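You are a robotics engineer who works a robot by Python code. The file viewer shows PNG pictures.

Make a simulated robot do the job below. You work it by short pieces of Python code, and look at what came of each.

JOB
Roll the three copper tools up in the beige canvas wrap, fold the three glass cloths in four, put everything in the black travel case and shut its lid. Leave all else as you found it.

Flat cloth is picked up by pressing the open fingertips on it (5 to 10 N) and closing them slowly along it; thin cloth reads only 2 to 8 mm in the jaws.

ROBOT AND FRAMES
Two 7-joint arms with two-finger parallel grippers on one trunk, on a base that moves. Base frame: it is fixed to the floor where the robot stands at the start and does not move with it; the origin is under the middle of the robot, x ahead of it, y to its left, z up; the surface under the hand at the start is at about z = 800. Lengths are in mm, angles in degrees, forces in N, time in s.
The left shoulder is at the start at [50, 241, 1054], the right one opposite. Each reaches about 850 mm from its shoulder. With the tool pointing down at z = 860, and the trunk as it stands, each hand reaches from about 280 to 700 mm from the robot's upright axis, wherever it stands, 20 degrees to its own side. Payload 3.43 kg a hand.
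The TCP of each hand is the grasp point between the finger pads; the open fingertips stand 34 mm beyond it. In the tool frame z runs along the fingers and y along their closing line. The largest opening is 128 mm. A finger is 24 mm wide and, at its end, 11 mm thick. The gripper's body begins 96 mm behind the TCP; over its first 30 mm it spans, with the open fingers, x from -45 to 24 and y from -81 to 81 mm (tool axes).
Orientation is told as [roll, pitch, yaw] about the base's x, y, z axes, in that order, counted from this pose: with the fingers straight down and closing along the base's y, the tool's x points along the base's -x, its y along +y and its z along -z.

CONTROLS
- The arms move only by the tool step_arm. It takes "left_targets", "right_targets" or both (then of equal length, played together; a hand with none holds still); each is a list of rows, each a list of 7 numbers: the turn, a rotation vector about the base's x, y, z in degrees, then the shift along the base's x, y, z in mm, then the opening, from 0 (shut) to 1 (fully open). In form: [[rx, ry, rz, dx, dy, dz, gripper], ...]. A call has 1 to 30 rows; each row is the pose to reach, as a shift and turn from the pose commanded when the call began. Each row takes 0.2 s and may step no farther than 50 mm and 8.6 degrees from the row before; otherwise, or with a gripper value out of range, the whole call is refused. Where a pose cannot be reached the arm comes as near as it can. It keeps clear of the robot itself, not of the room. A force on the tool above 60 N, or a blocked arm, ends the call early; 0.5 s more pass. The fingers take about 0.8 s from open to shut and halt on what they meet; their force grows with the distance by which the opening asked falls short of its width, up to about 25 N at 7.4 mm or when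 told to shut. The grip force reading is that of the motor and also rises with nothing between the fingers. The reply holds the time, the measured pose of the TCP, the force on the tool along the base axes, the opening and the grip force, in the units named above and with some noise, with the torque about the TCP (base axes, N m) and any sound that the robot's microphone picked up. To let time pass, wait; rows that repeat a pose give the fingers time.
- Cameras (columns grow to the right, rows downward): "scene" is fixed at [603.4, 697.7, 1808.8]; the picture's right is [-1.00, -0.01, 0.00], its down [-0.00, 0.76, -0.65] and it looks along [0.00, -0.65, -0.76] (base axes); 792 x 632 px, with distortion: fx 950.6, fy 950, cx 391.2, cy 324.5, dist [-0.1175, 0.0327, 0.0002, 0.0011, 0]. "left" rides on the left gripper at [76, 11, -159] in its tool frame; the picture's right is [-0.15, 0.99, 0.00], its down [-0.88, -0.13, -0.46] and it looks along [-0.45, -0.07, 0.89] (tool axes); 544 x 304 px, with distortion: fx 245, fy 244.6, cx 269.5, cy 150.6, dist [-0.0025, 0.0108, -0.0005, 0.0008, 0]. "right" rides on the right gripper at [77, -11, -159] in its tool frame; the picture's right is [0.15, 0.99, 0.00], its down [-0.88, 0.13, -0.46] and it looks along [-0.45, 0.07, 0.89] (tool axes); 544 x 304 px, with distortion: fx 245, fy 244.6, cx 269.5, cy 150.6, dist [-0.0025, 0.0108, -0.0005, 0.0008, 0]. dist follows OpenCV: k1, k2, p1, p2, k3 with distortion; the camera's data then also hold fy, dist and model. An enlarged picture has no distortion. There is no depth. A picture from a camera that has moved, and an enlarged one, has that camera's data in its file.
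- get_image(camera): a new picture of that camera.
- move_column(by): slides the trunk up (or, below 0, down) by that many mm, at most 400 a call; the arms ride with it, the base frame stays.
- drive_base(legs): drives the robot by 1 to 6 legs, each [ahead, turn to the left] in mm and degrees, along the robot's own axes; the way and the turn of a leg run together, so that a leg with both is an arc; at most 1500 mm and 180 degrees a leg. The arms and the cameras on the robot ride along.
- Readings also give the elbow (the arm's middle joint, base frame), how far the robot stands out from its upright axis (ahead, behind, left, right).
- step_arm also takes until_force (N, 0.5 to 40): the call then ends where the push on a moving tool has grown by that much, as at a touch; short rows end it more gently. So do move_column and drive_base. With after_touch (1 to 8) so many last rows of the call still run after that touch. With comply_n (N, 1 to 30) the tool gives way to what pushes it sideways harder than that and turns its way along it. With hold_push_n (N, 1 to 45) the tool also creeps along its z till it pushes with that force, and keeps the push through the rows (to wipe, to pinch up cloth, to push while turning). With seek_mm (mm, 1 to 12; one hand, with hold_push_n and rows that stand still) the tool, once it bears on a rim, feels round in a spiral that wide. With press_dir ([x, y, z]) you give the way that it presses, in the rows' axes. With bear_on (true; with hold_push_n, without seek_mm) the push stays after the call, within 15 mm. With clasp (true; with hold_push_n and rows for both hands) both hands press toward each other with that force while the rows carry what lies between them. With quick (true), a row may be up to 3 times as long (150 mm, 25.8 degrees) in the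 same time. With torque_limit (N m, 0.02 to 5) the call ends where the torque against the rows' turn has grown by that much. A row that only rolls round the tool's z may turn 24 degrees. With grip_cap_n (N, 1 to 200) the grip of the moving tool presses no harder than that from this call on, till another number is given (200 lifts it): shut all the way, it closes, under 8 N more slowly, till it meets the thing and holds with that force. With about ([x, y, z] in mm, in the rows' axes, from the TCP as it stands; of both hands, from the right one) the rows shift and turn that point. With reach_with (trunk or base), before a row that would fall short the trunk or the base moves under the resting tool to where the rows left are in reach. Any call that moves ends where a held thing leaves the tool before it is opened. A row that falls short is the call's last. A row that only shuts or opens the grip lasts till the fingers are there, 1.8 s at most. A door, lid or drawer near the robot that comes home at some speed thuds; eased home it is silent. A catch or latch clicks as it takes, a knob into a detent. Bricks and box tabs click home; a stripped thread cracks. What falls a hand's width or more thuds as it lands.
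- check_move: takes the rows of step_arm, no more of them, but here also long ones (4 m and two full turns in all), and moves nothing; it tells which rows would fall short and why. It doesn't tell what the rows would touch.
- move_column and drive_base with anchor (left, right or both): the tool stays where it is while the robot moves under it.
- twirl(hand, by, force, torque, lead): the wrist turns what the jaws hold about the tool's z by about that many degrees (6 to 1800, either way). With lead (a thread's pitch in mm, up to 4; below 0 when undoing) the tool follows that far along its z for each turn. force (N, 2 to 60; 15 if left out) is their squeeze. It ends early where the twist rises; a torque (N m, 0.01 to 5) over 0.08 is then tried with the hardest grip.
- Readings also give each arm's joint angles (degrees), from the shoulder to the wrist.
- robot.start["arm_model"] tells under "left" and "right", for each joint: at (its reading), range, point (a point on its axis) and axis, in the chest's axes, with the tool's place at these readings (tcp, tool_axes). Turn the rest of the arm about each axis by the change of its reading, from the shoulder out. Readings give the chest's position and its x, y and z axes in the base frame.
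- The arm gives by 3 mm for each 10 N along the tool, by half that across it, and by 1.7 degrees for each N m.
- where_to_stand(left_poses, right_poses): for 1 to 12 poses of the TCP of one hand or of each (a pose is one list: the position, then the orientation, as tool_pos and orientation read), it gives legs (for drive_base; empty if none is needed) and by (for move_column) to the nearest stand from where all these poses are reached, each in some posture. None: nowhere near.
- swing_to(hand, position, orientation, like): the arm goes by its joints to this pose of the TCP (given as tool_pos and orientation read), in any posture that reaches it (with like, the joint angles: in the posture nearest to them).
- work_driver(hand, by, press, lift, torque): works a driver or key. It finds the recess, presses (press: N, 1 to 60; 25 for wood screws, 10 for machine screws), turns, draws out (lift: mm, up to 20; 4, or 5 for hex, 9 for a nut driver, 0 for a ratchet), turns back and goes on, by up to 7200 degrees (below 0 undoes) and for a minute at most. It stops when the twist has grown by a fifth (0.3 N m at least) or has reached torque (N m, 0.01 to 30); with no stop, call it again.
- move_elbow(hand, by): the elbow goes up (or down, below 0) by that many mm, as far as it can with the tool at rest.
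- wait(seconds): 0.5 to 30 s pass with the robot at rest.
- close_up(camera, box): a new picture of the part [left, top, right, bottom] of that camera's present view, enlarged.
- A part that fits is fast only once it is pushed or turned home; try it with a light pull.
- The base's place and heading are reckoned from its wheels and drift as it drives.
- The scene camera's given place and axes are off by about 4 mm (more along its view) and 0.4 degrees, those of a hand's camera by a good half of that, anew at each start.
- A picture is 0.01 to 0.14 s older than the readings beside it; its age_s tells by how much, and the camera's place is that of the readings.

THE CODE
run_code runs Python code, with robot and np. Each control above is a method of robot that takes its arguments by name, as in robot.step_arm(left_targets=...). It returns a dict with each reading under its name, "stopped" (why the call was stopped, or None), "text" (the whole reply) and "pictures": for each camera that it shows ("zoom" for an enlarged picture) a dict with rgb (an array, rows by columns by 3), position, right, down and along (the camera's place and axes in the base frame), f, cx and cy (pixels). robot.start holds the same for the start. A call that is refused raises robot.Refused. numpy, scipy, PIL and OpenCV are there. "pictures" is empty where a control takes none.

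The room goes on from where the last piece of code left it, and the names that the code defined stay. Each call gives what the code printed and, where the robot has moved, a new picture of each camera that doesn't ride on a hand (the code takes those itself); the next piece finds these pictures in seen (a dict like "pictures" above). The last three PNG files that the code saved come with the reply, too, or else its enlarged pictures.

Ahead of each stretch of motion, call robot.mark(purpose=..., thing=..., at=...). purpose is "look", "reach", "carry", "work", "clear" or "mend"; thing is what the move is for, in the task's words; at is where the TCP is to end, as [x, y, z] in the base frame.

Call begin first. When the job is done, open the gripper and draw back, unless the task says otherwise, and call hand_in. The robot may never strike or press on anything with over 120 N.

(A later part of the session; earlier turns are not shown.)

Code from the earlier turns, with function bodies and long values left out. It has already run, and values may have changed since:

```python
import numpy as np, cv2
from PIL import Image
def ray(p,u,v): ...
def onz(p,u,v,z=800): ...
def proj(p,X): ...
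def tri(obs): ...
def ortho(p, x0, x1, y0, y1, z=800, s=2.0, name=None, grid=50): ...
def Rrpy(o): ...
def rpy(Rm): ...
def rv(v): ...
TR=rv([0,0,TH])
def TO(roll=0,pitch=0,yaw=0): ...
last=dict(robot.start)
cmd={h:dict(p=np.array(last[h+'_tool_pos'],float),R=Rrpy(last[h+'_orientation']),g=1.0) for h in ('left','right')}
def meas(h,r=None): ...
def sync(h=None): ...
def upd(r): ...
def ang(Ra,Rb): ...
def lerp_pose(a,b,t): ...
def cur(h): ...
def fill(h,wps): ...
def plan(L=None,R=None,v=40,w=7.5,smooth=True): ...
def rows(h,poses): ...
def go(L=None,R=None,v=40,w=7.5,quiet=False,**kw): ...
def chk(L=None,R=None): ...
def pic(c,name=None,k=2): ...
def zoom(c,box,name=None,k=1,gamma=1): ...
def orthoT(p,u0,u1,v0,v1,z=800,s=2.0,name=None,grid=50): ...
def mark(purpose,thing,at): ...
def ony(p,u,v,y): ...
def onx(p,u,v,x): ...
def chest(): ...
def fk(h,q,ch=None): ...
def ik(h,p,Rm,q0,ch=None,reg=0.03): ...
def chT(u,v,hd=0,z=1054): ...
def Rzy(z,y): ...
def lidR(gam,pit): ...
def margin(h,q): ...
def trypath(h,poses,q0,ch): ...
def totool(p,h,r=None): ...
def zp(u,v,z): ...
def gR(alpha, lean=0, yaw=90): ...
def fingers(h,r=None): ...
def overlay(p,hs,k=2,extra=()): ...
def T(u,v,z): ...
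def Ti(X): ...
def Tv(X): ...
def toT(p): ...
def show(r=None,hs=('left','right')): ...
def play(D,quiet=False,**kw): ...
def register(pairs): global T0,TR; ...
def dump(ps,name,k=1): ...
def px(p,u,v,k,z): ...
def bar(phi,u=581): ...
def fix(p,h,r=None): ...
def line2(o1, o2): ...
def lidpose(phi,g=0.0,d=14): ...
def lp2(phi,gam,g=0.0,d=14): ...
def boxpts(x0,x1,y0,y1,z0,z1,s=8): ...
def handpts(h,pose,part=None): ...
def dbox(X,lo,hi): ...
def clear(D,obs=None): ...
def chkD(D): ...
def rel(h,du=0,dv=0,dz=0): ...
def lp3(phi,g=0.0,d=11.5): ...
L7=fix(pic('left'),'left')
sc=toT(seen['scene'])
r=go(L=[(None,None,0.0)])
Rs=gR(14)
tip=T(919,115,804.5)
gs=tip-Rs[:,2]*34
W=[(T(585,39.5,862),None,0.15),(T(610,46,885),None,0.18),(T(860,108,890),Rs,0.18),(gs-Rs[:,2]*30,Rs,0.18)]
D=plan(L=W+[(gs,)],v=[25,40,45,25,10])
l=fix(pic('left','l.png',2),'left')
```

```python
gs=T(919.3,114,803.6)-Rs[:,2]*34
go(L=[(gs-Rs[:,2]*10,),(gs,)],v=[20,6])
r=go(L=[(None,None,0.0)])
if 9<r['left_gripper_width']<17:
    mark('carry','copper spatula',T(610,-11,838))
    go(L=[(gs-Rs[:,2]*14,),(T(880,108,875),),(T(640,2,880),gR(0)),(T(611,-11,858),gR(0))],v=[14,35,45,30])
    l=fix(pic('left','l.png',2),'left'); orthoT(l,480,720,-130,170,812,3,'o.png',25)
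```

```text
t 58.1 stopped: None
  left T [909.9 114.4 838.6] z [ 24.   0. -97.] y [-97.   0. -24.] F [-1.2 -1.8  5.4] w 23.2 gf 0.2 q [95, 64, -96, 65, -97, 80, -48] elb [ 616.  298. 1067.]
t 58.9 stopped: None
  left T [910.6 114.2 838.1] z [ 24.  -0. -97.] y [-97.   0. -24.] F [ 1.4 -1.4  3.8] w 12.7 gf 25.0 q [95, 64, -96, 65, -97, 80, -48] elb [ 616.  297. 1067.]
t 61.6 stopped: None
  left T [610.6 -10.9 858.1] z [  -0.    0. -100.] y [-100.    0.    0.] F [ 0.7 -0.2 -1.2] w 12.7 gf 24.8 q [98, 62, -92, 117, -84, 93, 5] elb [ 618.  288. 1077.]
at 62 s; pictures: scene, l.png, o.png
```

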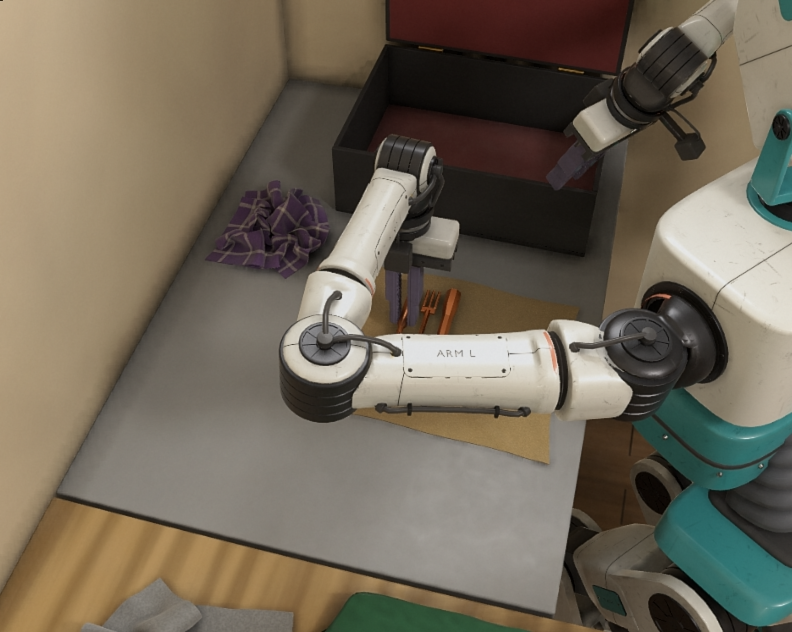

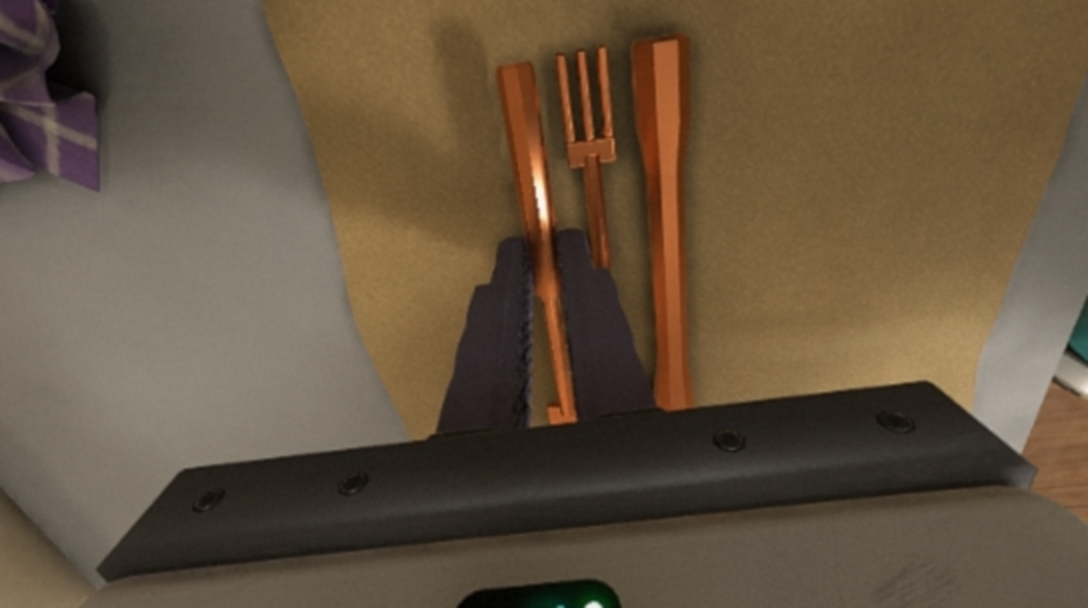

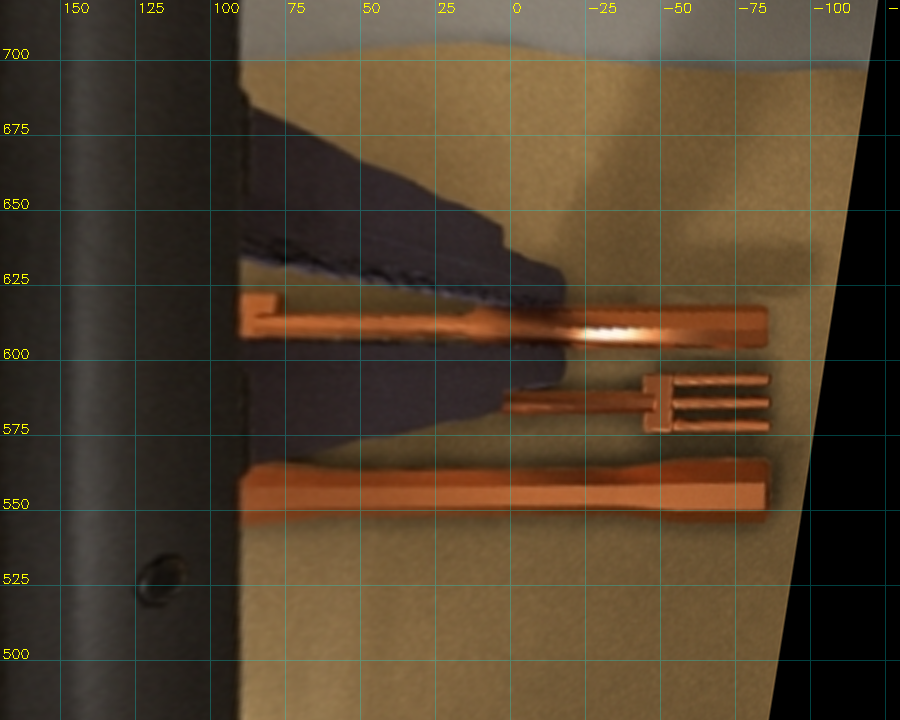

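```python
go(L=[(T(610,-12,847),),(T(610,-12,840),),(T(602,-12,839.8),)],v=[14,7,4])
mark('clear','copper spatula',T(602,-12,900))
go(L=[(None,None,0.15)],quiet=True)
go(L=[(T(602,-12,860),None,0.15),(T(615,-5,905),None,0.3)],v=[20,40])
l=fix(pic('left','l.png',2),'left'); orthoT(l,440,760,-150,200,808,3,'o.png',25);
```

```text
t 63.0 stopped: None
  left T [601.9 -12.  840.5] z [   0.    0. -100.] y [-100.    0.    0.] F [ 1.2  0.2 -0.9] w 12.7 gf 24.8 q [96, 62, -93, 119, -86, 91, 7] elb [ 618.  288. 1071.]
t 65.0 stopped: None
  left T [614.5  -4.4 905.4] z [  -0.    1. -100.] y [-100.    0.    0.] F [ 1.1 -0.4 -0.8] w 38.8 gf 0.0 q [104, 62, -90, 115, -78, 99, 4] elb [ 616.  290. 1093.]
at 65 s; pictures: scene, l.png, o.png
```

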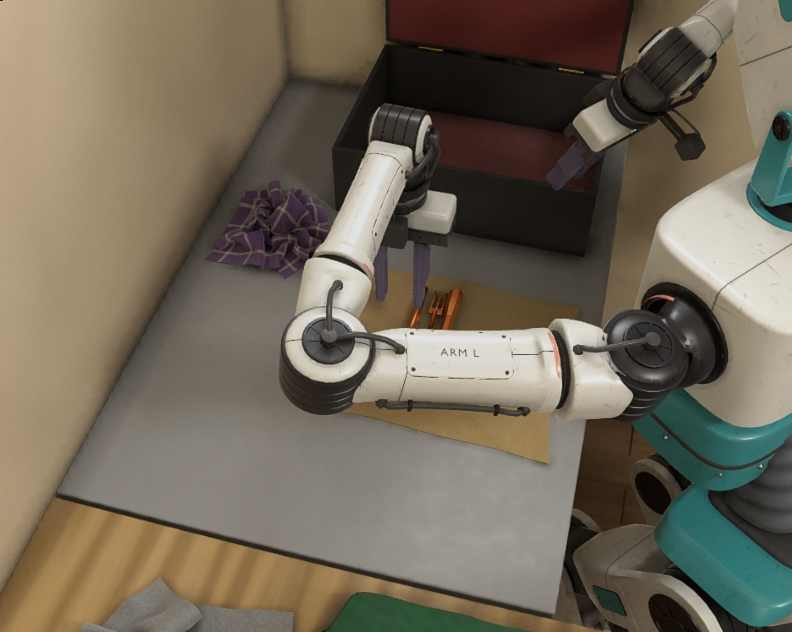

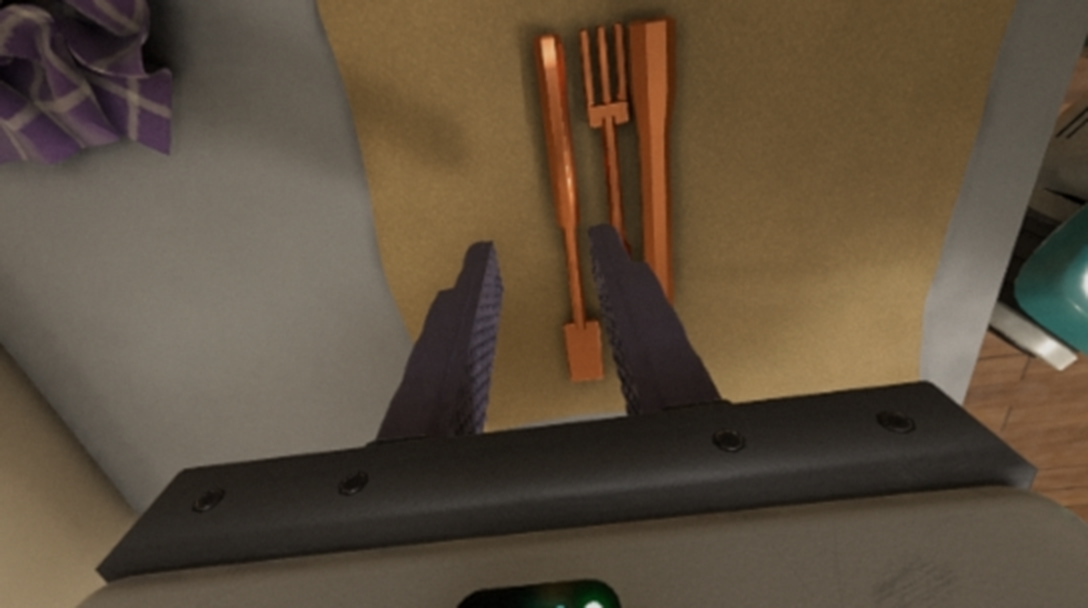

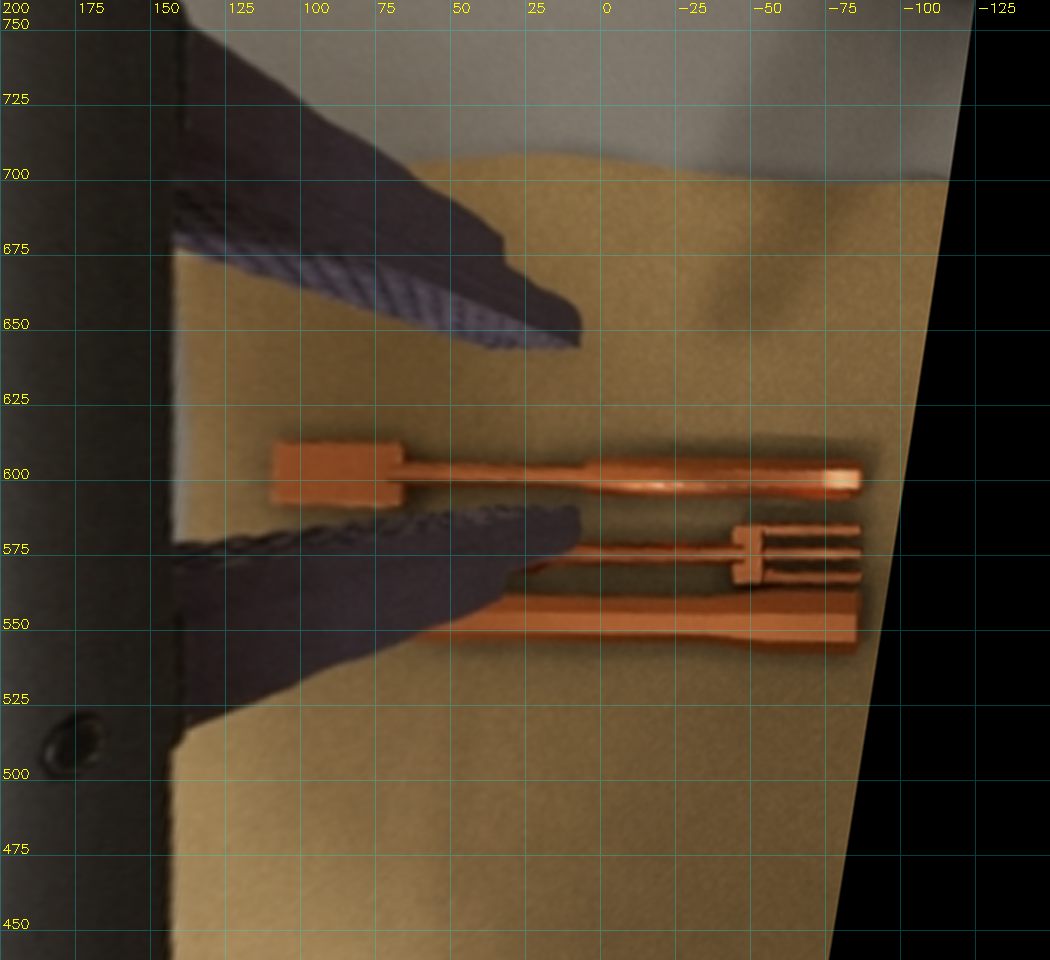

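```python
def two(u,z,al,lam,vl,vr,g,d=34):
    # (u,z): point d beyond the TCP along the fingers
    RL,RR=gR(al,lam,90),gR(al,-lam,-90)
    return (T(u,vl,z)-RL[:,2]*d,RL,g),(T(u,vr,z)-RR[:,2]*d,RR,g)
for bu,bz in [(85,1054),(85,1130),(120,1054)]:
    ch=chT(bu,45,0,bz); print('==',bu,bz)
    q={'left':np.array([110,40,-94,100,-70,96,-40.]),'right':np.array([110,40,-94,100,-70,96,-40.])}
    for u,z,al,lam in [(690,803,0,8),(530,815,10,8),(580,805,0,15),(640,805,-15,15),(640,830,30,15),(640,850,60,15),(640,860,80,15),(580,860,80,15)]:
        ps=two(u,z,al,lam,90,-64,0.4); s=''
        for h,pp in zip(('left','right'),ps):
            q[h],e=ik(h,pp[0],pp[1],q[h],ch); s+=f' {h[0]} {q[h].round().astype(int).tolist()} e{e:.0f} elb{Ti(fk(h,q[h],ch)[2][3]).round().astype(int).tolist()}'
        print(u,z,al,s)
```

```text
== 85 1054
690 803 0  l [95, 6, -97, 46, -76, 83, -51] e0 elb[444, 301, 1077] r [95, 16, -98, 53, -76, 83, -54] e0 elb[437, -264, 1078]
530 815 10  l [100, 29, -97, 110, -91, 76, -9] e0 elb[412, 419, 1100] r [100, 41, -96, 115, -91, 76, -16] e0 elb[380, -383, 1093]
580 805 0  l [93, 28, -92, 89, -80, 76, -30] e0 elb[418, 413, 1068] r [93, 38, -92, 93, -79, 77, -36] e0 elb[393, -369, 1067]
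640 805 -15  l [90, 7, -88, 40, -71, 95, -54] e0 elb[445, 307, 1053] r [90, 17, -90, 47, -70, 95, -57] e0 elb[438, -266, 1055]
640 830 30  l [84, 33, -82, 107, -118, 72, -18] e0 elb[404, 440, 1028] r [84, 44, -82, 111, -114, 69, -25] e0 elb[369, -399, 1032]
640 850 60  l [102, 32, -118, 125, -161, 66, 23] e1 elb[404, 434, 1102] r [69, 51, -82, 129, -161, 65, -9] e4 elb[334, -424, 982]
640 860 80  l [119, -2, -144, 124, -161, 85, 62] e30 elb[414, 265, 1190] r [-7, -20, -1, 129, -161, 48, -123] e8 elb[122, -90, 762]
580 860 80  l [118, -6, -144, 134, -161, 97, 68] e22 elb[413, 240, 1185] r [-20, -20, -6, 139, -161, 47, -124] e6 elb[56, -88, 774]
== 85 1130
690 803 0  l [88, 6, -100, 44, -78, 76, -53] e0 elb[445, 297, 1113] r [88, 16, -100, 52, -79, 76, -55] e0 elb[439, -260, 1116]
530 815 10  l [90, 28, -100, 109, -102, 71, -8] e0 elb[417, 416, 1128] r [90, 40, -100, 114, -102, 71, -14] e0 elb[384, -381, 1126]
580 805 0  l [84, 27, -93, 88, -87, 71, -31] e0 elb[418, 411, 1100] r [84, 37, -94, 92, -86, 71, -37] e0 elb[393, -367, 1103]
640 805 -15  l [82, 6, -87, 37, -76, 89, -58] e0 elb[442, 299, 1087] r [82, 16, -89, 44, -74, 90, -60] e0 elb[436, -260, 1089]
640 830 30  l [72, 33, -81, 105, -129, 69, -19] e0 elb[394, 437, 1047] r [71, 44, -81, 109, -125, 64, -25] e0 elb[362, -396, 1057]
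640 850 60  l [114, 7, -144, 119, -161, 62, 55] e17 elb[424, 312, 1241] r [13, 26, -25, 123, -161, 61, -63] e21 elb[214, -326, 859]
640 860 80  l [106, -4, -144, 115, -161, 88, 59] e46 elb[437, 254, 1197] r [-12, -12, -5, 120, -161, 33, -119] e0 elb[92, -129, 830]
580 860 80  l [104, -7, -144, 125, -161, 100, 64] e41 elb[436, 235, 1186] r [-24, -11, -8, 129, -161, 30, -120] e0 elb[29, -136, 844]
== 120 1054
690 803 0  l [96, 13, -98, 62, -77, 81, -42] e0 elb[475, 337, 1082] r [96, 23, -98, 68, -77, 82, -46] e0 elb[462, -297, 1083]
530 815 10  l [101, 30, -97, 117, -92, 76, -3] e0 elb[444, 425, 1103] r [100, 43, -97, 123, -92, 77, -10] e0 elb[408, -392, 1095]
580 805 0  l [94, 31, -93, 98, -81, 75, -24] e0 elb[445, 429, 1070] r [94, 41, -93, 102, -80, 76, -30] e0 elb[416, -386, 1070]
640 805 -15  l [90, 15, -89, 58, -70, 91, -45] e0 elb[474, 349, 1053] r [90, 24, -90, 63, -69, 92, -49] e0 elb[461, -306, 1056]
640 830 30  l [85, 35, -84, 115, -118, 74, -12] e0 elb[433, 450, 1035] r [85, 47, -84, 119, -115, 70, -19] e0 elb[394, -411, 1038]
640 850 60  l [112, 26, -128, 132, -161, 69, 36] e2 elb[440, 406, 1151] r [74, 53, -88, 136, -161, 69, -4] e8 elb[366, -430, 998]
640 860 80  l [119, -4, -144, 130, -161, 92, 65] e26 elb[448, 251, 1188] r [-14, -20, -4, 135, -161, 48, -124] e7 elb[120, -89, 767]
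580 860 80  l [116, -9, -144, 139, -161, 105, 71] e17 elb[449, 224, 1175] r [-29, -19, -10, 141, -161, 37, -127] e15 elb[46, -91, 790]
at 65 s; pictures: none, as the robot has not moved
```

```python
hd=last['robot x, y, heading'][2]-np.degrees(np.arctan2(TR[1,0],TR[0,0])); print(hd)
mark('reach','beige canvas wrap',T(690,114,840))
r=upd(robot.drive_base(legs=[[-45,float(-hd)]])); sync(); show(r)
print(r['robot x, y, heading'],Ti(r['chest position']))
L8=fix(pic('left','l.png',2.5),'left'); R8=fix(pic('right','r.png',2.5),'right')
orthoT(R8,330,1000,-400,500,806,1.6,'o.png');
```

```text
-40.56207597293189
t 67.3 stopped: None
  left T [488.6 334.1 905.1] z [  -1.    0. -100.] y [-77. -64.   0.] F [ 1.  -0.6  0.9] w 38.8 gf 0.1 q [104, 62, -90, 115, -78, 99, 4] elb [ 299.  561. 1093.]
  right T [ 448.8   82.6 1005.2] z [ 44.   5. -89.] y [ -6. 100.   2.] F [-0.7  3.2 -0.3] w 26.0 gf 0.2 q [124, 11, -86, 114, -82, 89, -80] elb [ 391. -225. 1227.]
[99.7, 26.4, -15.4] [  88.8   56.1 1053.6]
at 67 s; pictures: scene, l.png, r.png, o.png
```

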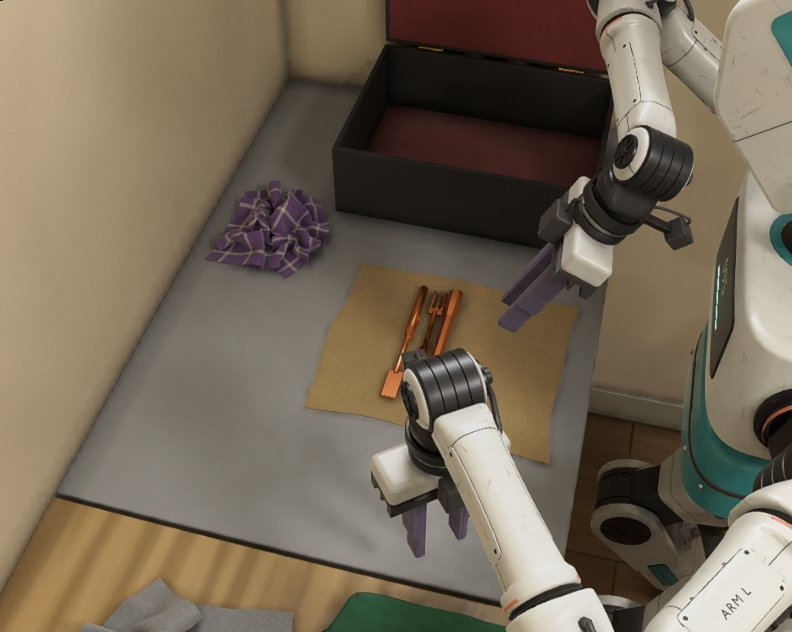

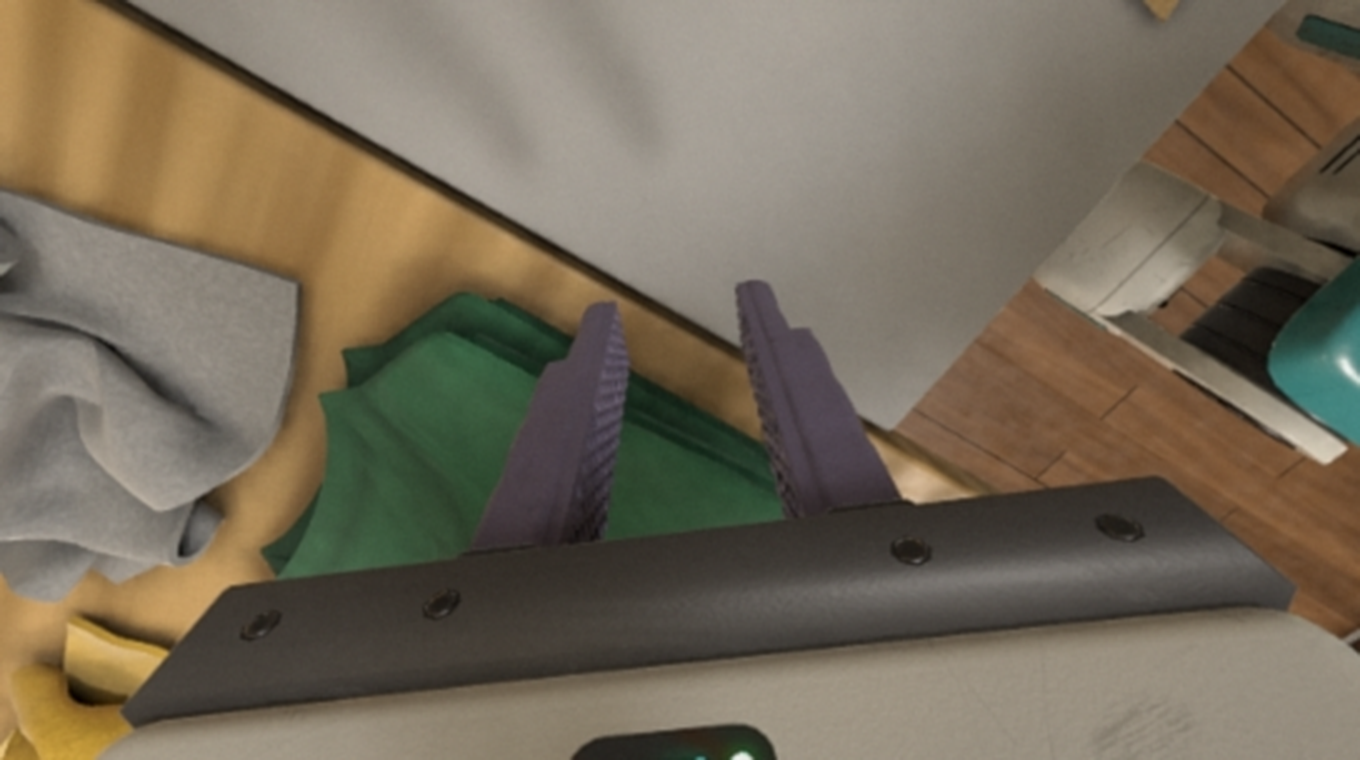

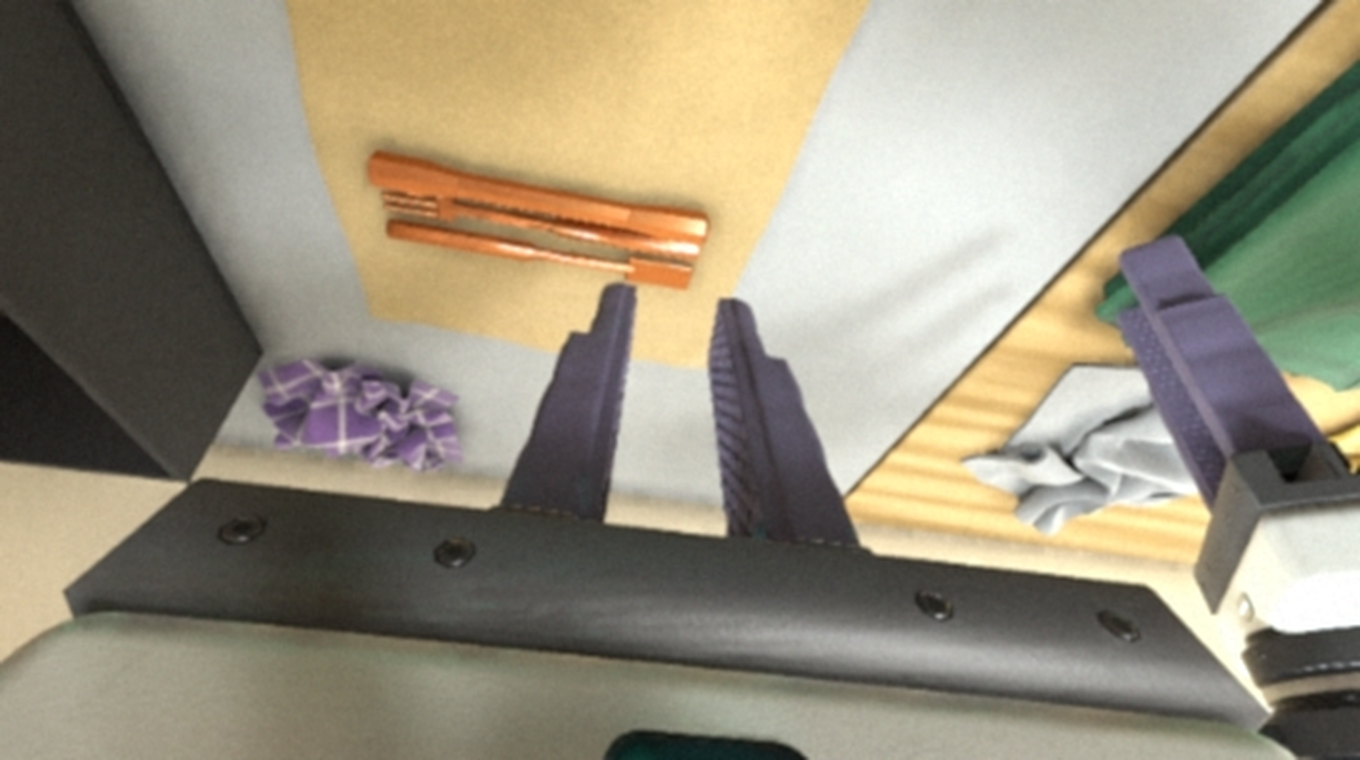

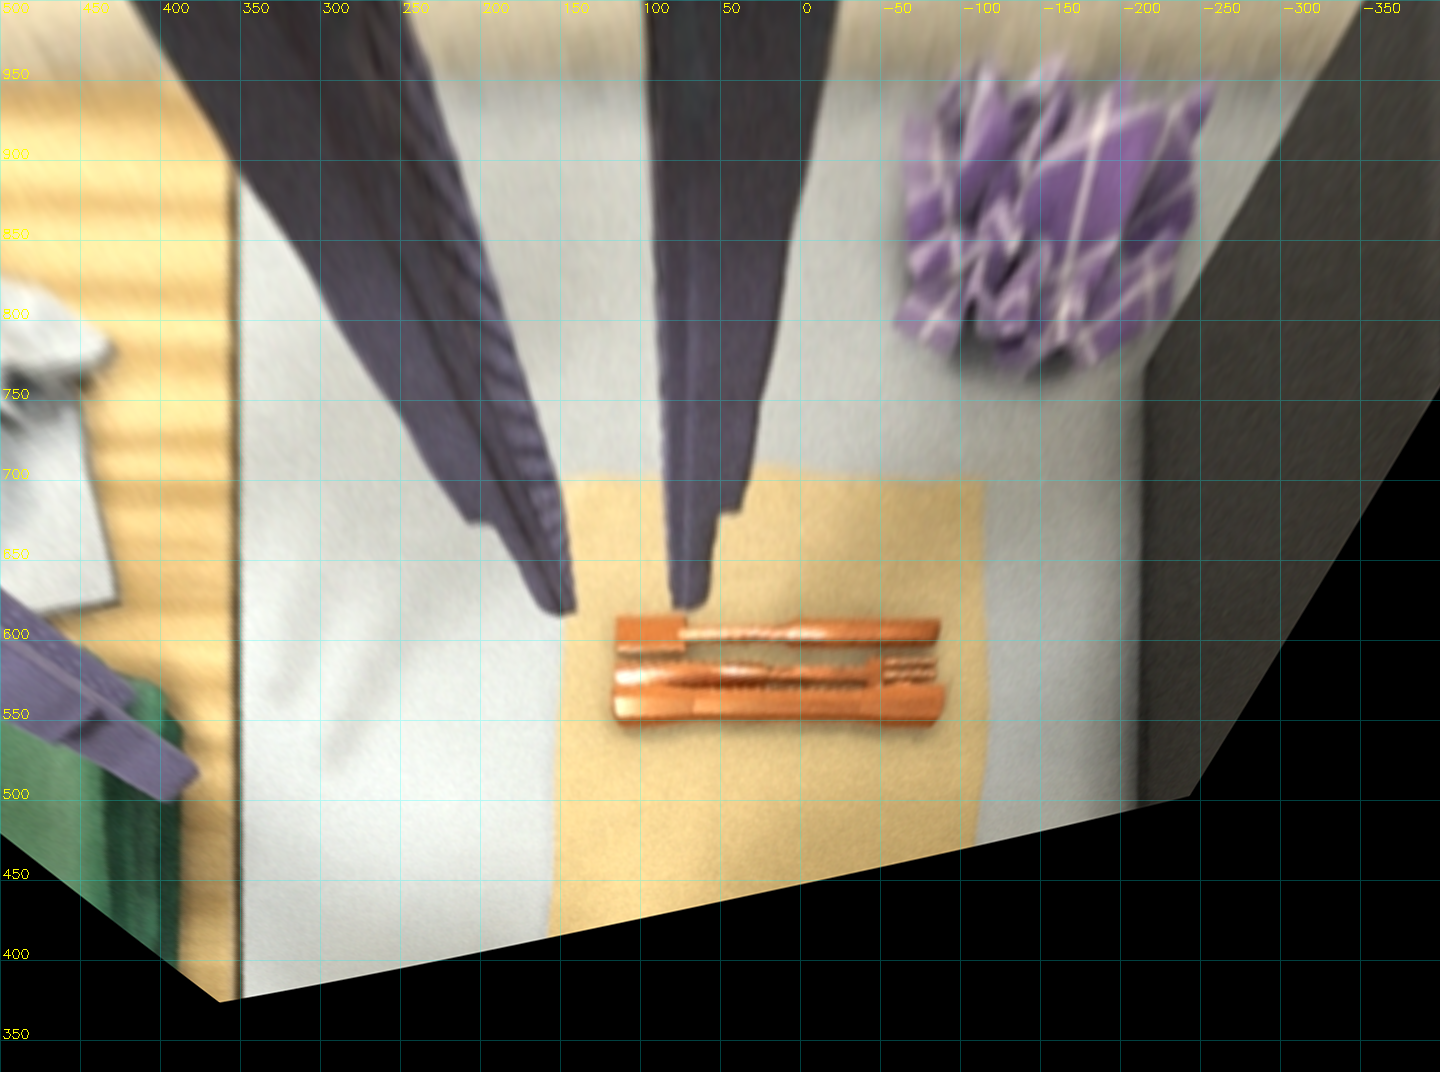

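```python
VL,VR=114,-86
def go2(W,**kw): return go(L=[w[0] for w in W],R=[w[1] for w in W],**kw)
def plan2(W,**kw): return plan(L=[w[0] for w in W],R=[w[1] for w in W],**kw)
a=two(679,850,0,7,VL+12,VR-8,0.32); b=two(679,818,0,7,VL,VR,0.32)
cl,cr=cur('left'),cur('right')
mid=(lerp_pose(cl,a[0],0.45),(T(590,-70,960),lerp_pose(cr,a[1],0.65)[1],0.3))
D=plan2([mid,a,b],v=[45,40,20]); clear(D); chkD(D)
```

```text
16 rows {'hands': (36.4, 15), 'lf-table': (16.5, 15), 'rf-table': (16.5, 15)}
every row is in reach
at 67 s; pictures: scene
```

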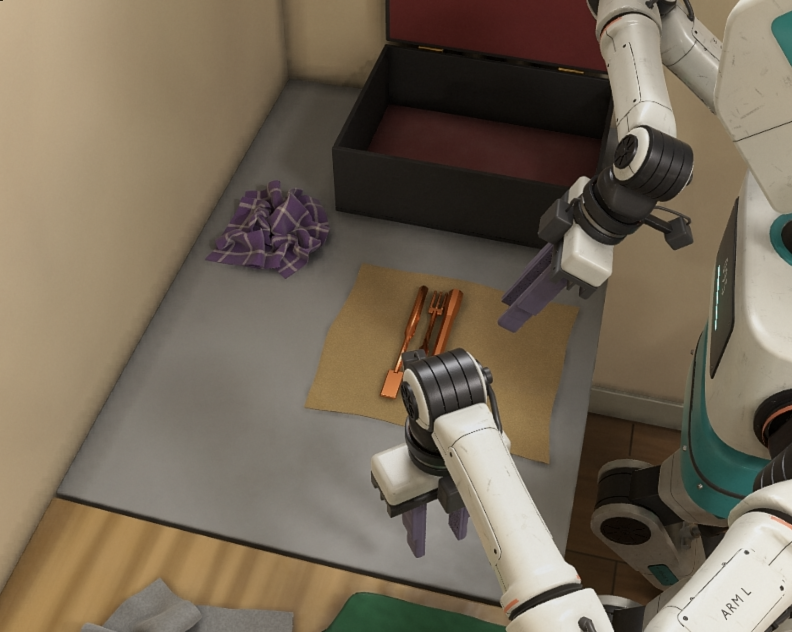

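```python
mark('reach','far edge of the beige canvas wrap',b[0][0])
play(D)
def both(name='lr.png',k=1.5,extra=()):
    l=fix(pic('left'),'left'); r=fix(pic('right'),'right')
    dump([overlay(l,['left'],k,extra),overlay(r,['right'],k,extra)],name); return l,r
l,r=both()
a1=orthoT(l,520,760,-30,200,802,3,'o1.png',25); a2=orthoT(r,520,760,-180,50,802,3,'o2.png',25)
dump([np.array(Image.open('o1.png')),np.array(Image.open('o2.png'))],'o.png')
import os; os.remove('o1.png'); os.remove('o2.png')
```

```text
t 71.0 stopped: None
  left T [678.4 118.4 851.7] z [  0. -12. -99.] y [-100.    0.   -0.] F [ 1.6 -2.4  0.2] w 38.8 gf 0.0 q [93, 12, -88, 55, -84, 88, -46] elb [ 448.  339. 1069.]
  right T [679.  -89.3 851.2] z [ -0.  12. -99.] y [100.  -0.  -0.] F [0.3 1.2 0.5] w 40.0 gf 0.1 q [98, 22, -100, 60, -74, 84, -53] elb [ 429. -283. 1092.]
at 71 s; pictures: scene, lr.png, o.png
```

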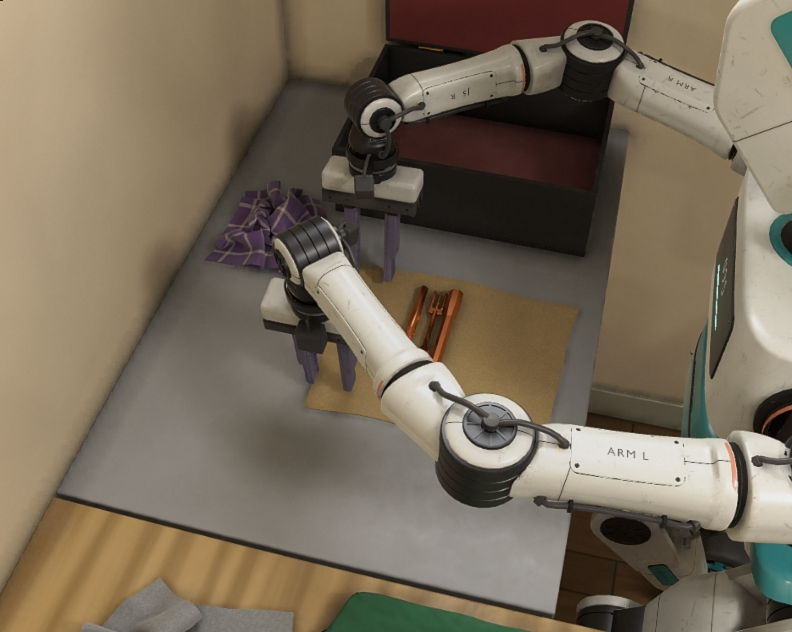

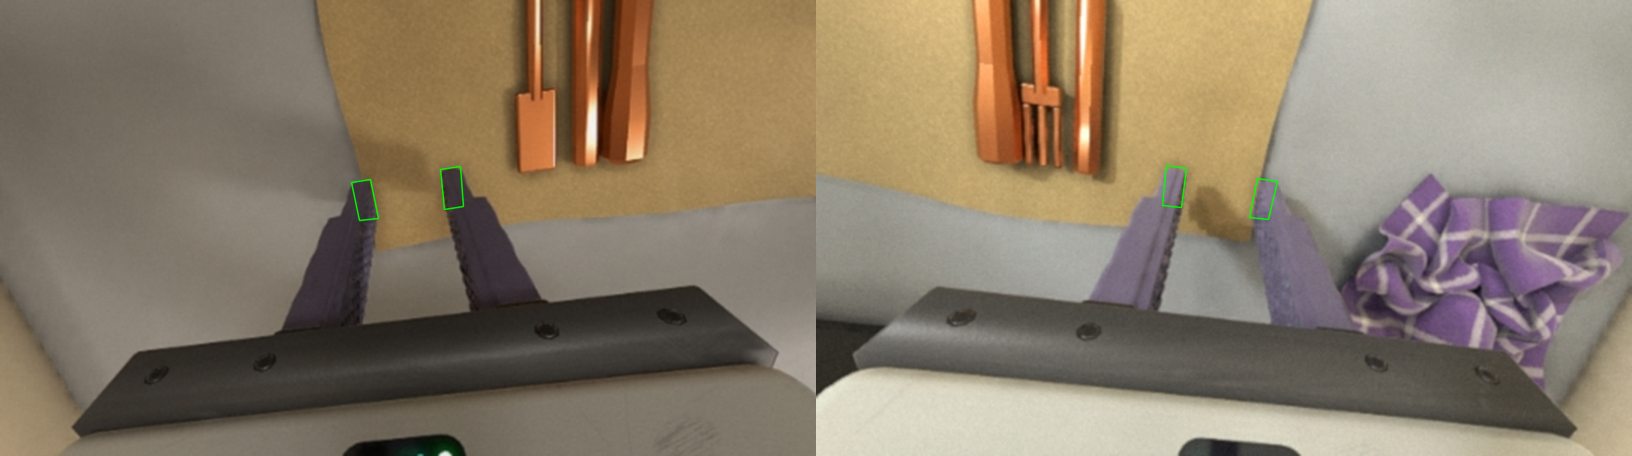

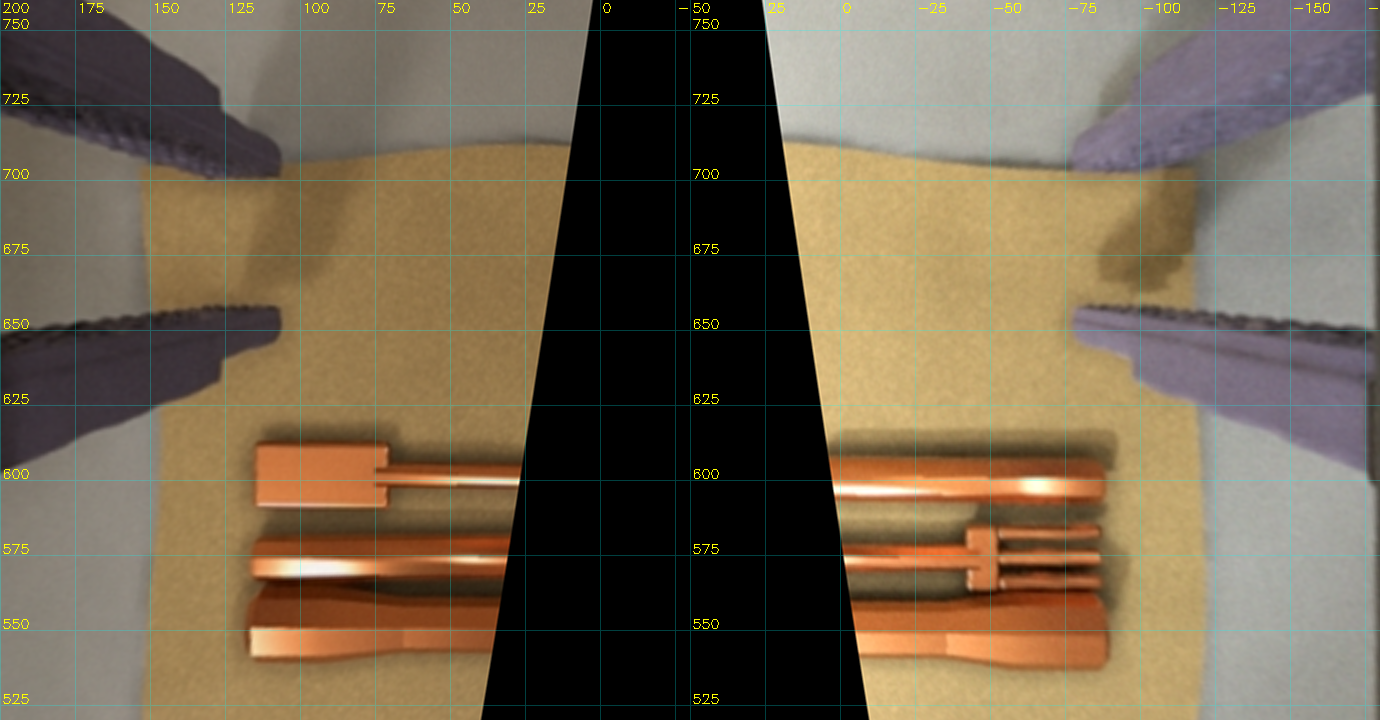

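```python
VL,VR=116,-84
go2([two(679,806,0,7,VL,VR,0.32)],v=8,quiet=True)
mark('work','beige canvas wrap',cmd['left']['p'])
def pinch(hs,g0,n_wait=4,n=7,push=7,**kw):
    gs=[g0]*n_wait+list(np.linspace(g0,0,n+1)[1:])+[0,0]
    r=upd(robot.step_arm(**{h+'_targets':[[0,0,0,0,0,0,float(g)] for g in gs] for h in hs},hold_push_n=push,**kw))
    for h in hs: sync(h); cmd[h]['g']=0.0
    show(r,hs); return r
pinch(('left','right'),0.32)
l,r=both()
```

```text
t 79.6 stopped: None
  left T [678.8 119.2 836.5] z [  1. -13. -99.] y [-100.   -0.   -1.] F [-0.2 -2.3  7.2] w 8.7 gf 10.1 q [91, 13, -89, 56, -85, 86, -46] elb [ 448.  343. 1060.]
  right T [678.3 -86.4 836.8] z [  0.  12. -99.] y [100.   0.   1.] F [-0.3  2.3  6.7] w 6.4 gf 3.6 q [97, 22, -100, 61, -75, 82, -53] elb [ 430. -284. 1085.]
at 80 s; pictures: scene, lr.png
```

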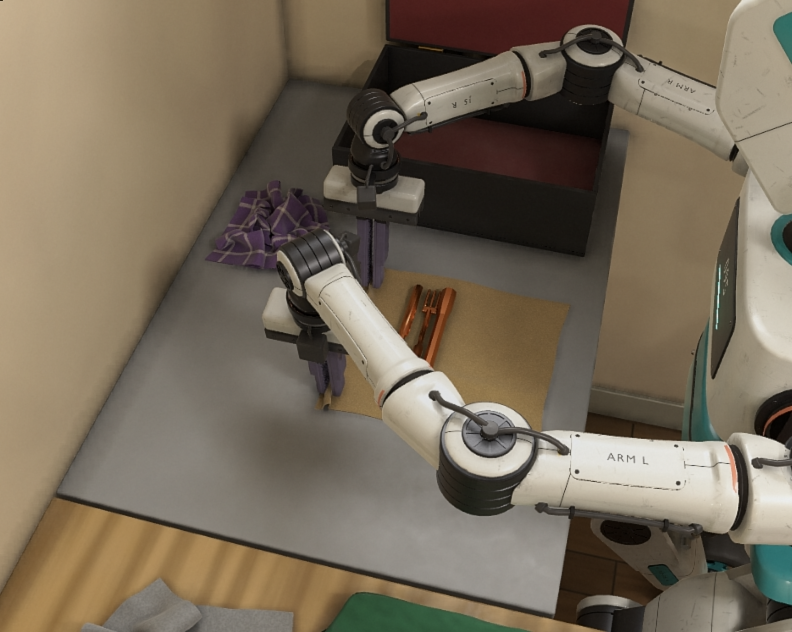

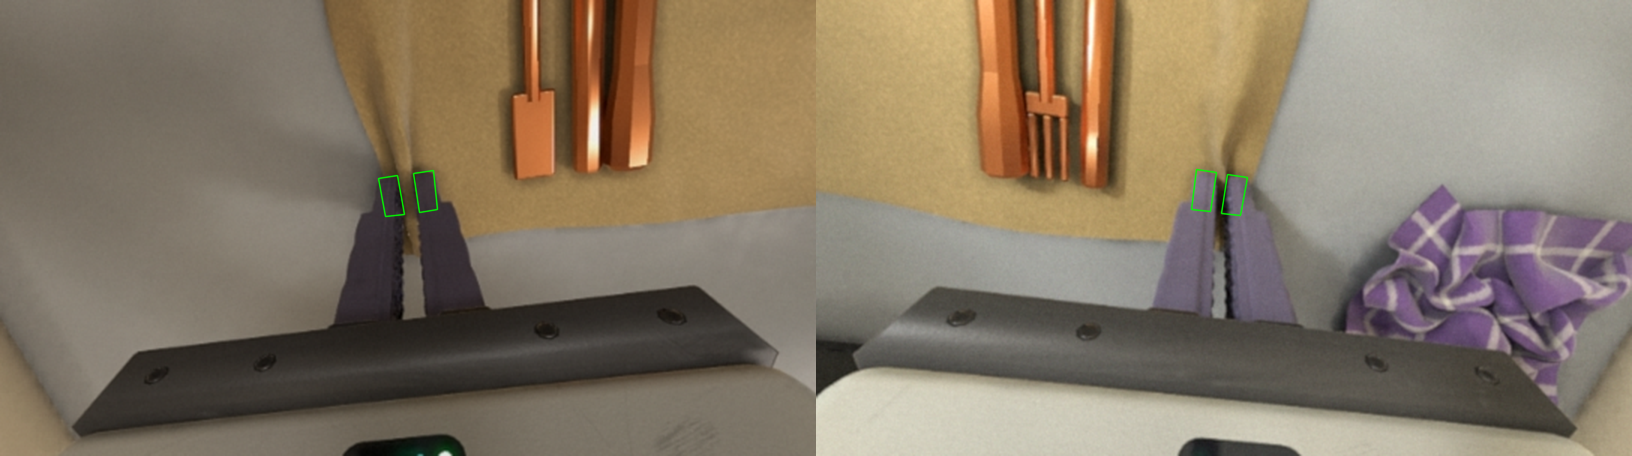

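```python
def now(hs=('left','right')):
    r=robot.get_image(camera='scene'); 
    if 'left_tool_pos' in r: upd(r); show(r,hs)
    else: print(list(r.keys()))
    return r['pictures']['scene']
s=now()
def ortho2(l,r,u0,u1,z,name='o.png',s=3,vl=(-30,200),vr=(-180,50)):
    orthoT(l,u0,u1,*vl,z,s,'/tmp/o1.png',25); orthoT(r,u0,u1,*vr,z,s,'/tmp/o2.png',25)
    dump([np.array(Image.open('/tmp/o1.png')),np.array(Image.open('/tmp/o2.png'))],name)
l,r=both(); ortho2(l,r,520,760,809)
zoom('scene',[285,340,405,440],'z1.png',1.3);
```

```text
['stopped', 'text', 'taken', 'pictures']
at 80 s; pictures: o2.png, o.png, z1.png
```

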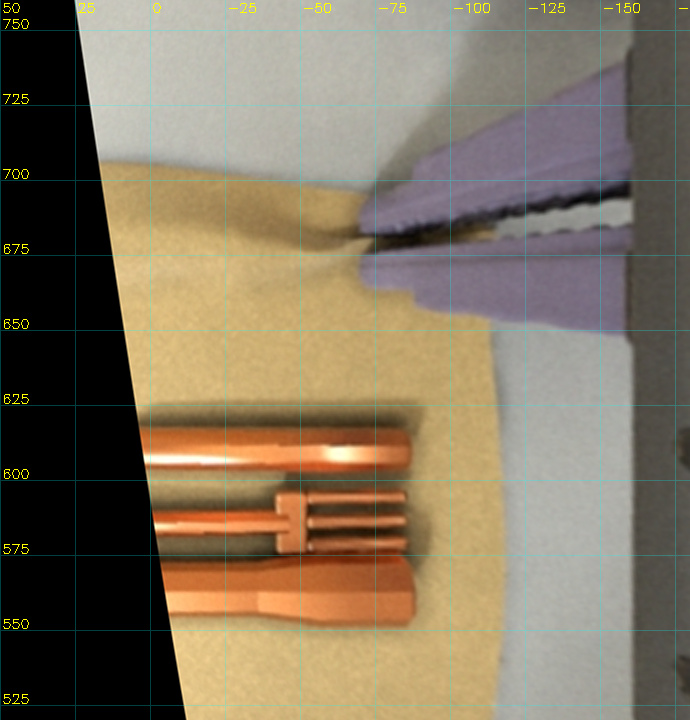

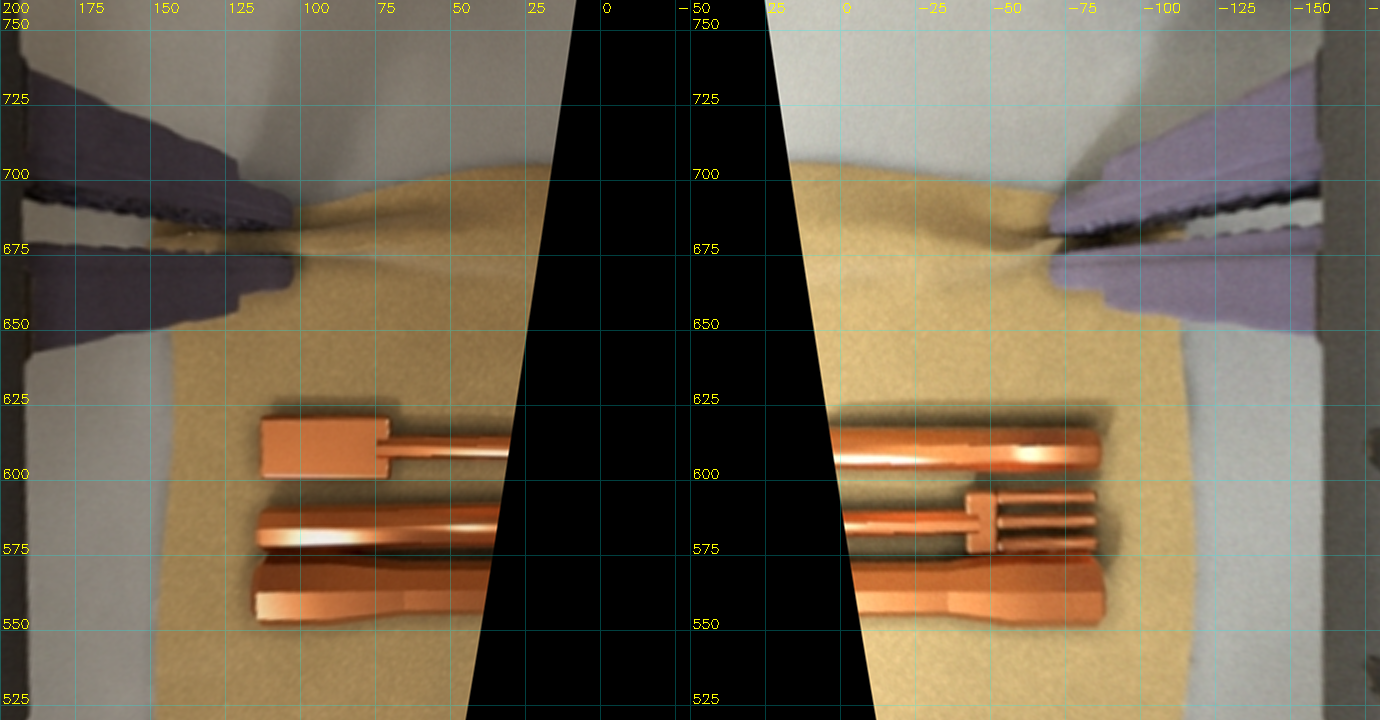

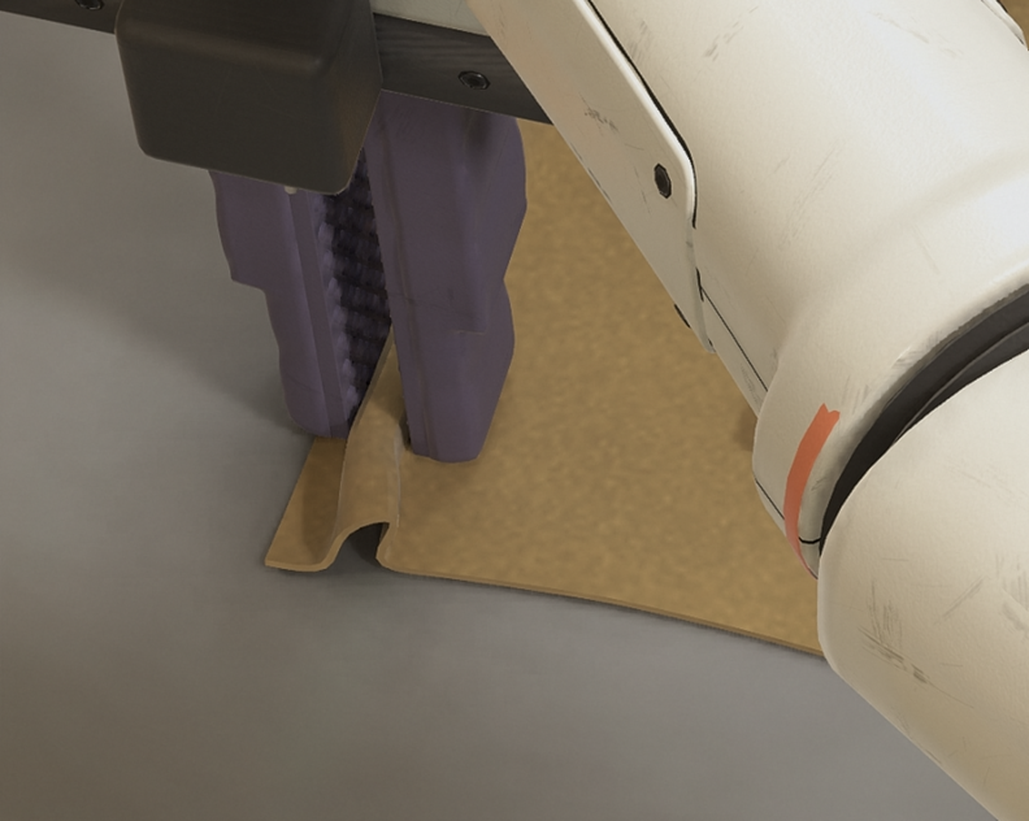

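```python
VL,VR=115,-82
path=[(678,810,0),(673,824,5),(661,838,12),(643,848,19),(620,852,26),(597,849,33),(577,842,40),(563,837,45)]
W=[two(u,z,al,8 if i else 7,VL,VR,0.0) for i,(u,z,al) in enumerate(path)]
D=plan2(W,v=14); clear(D); chkD(D)
mark('work','beige canvas wrap',W[-1][0][0])
play(D)
l,r=both()
zoom('scene',[330,260,520,440],'z1.png',1.3);
```

```text
15 rows {'hands': (33.4, 0), 'lf-table': (8.5, 0), 'rf-table': (8.5, 0)}
every row is in reach
   ! left off by 5.3 [-0.1  0.1 -5.3]
   ! right off by 5.2 [ 0.6 -0.7 -5.1]
t 83.1 stopped: None
  left T [539.1 119.8 855.5] z [ 69. -14. -71.] y [-71.   0. -70.] F [ 2.1 -1.1  1.4] w 8.4 gf 9.5 q [94, 33, -101, 134, -139, 84, 14] elb [ 412.  447. 1068.]
  right T [539.8 -87.5 855.7] z [ 70.  14. -70.] y [71.  0. 70.] F [-0.9  2.1 -1.2] w 2.1 gf 25.4 q [102, 50, -110, 139, -140, 72, 8] elb [ 346. -411. 1090.]
at 83 s; pictures: scene, lr.png, z1.png
```

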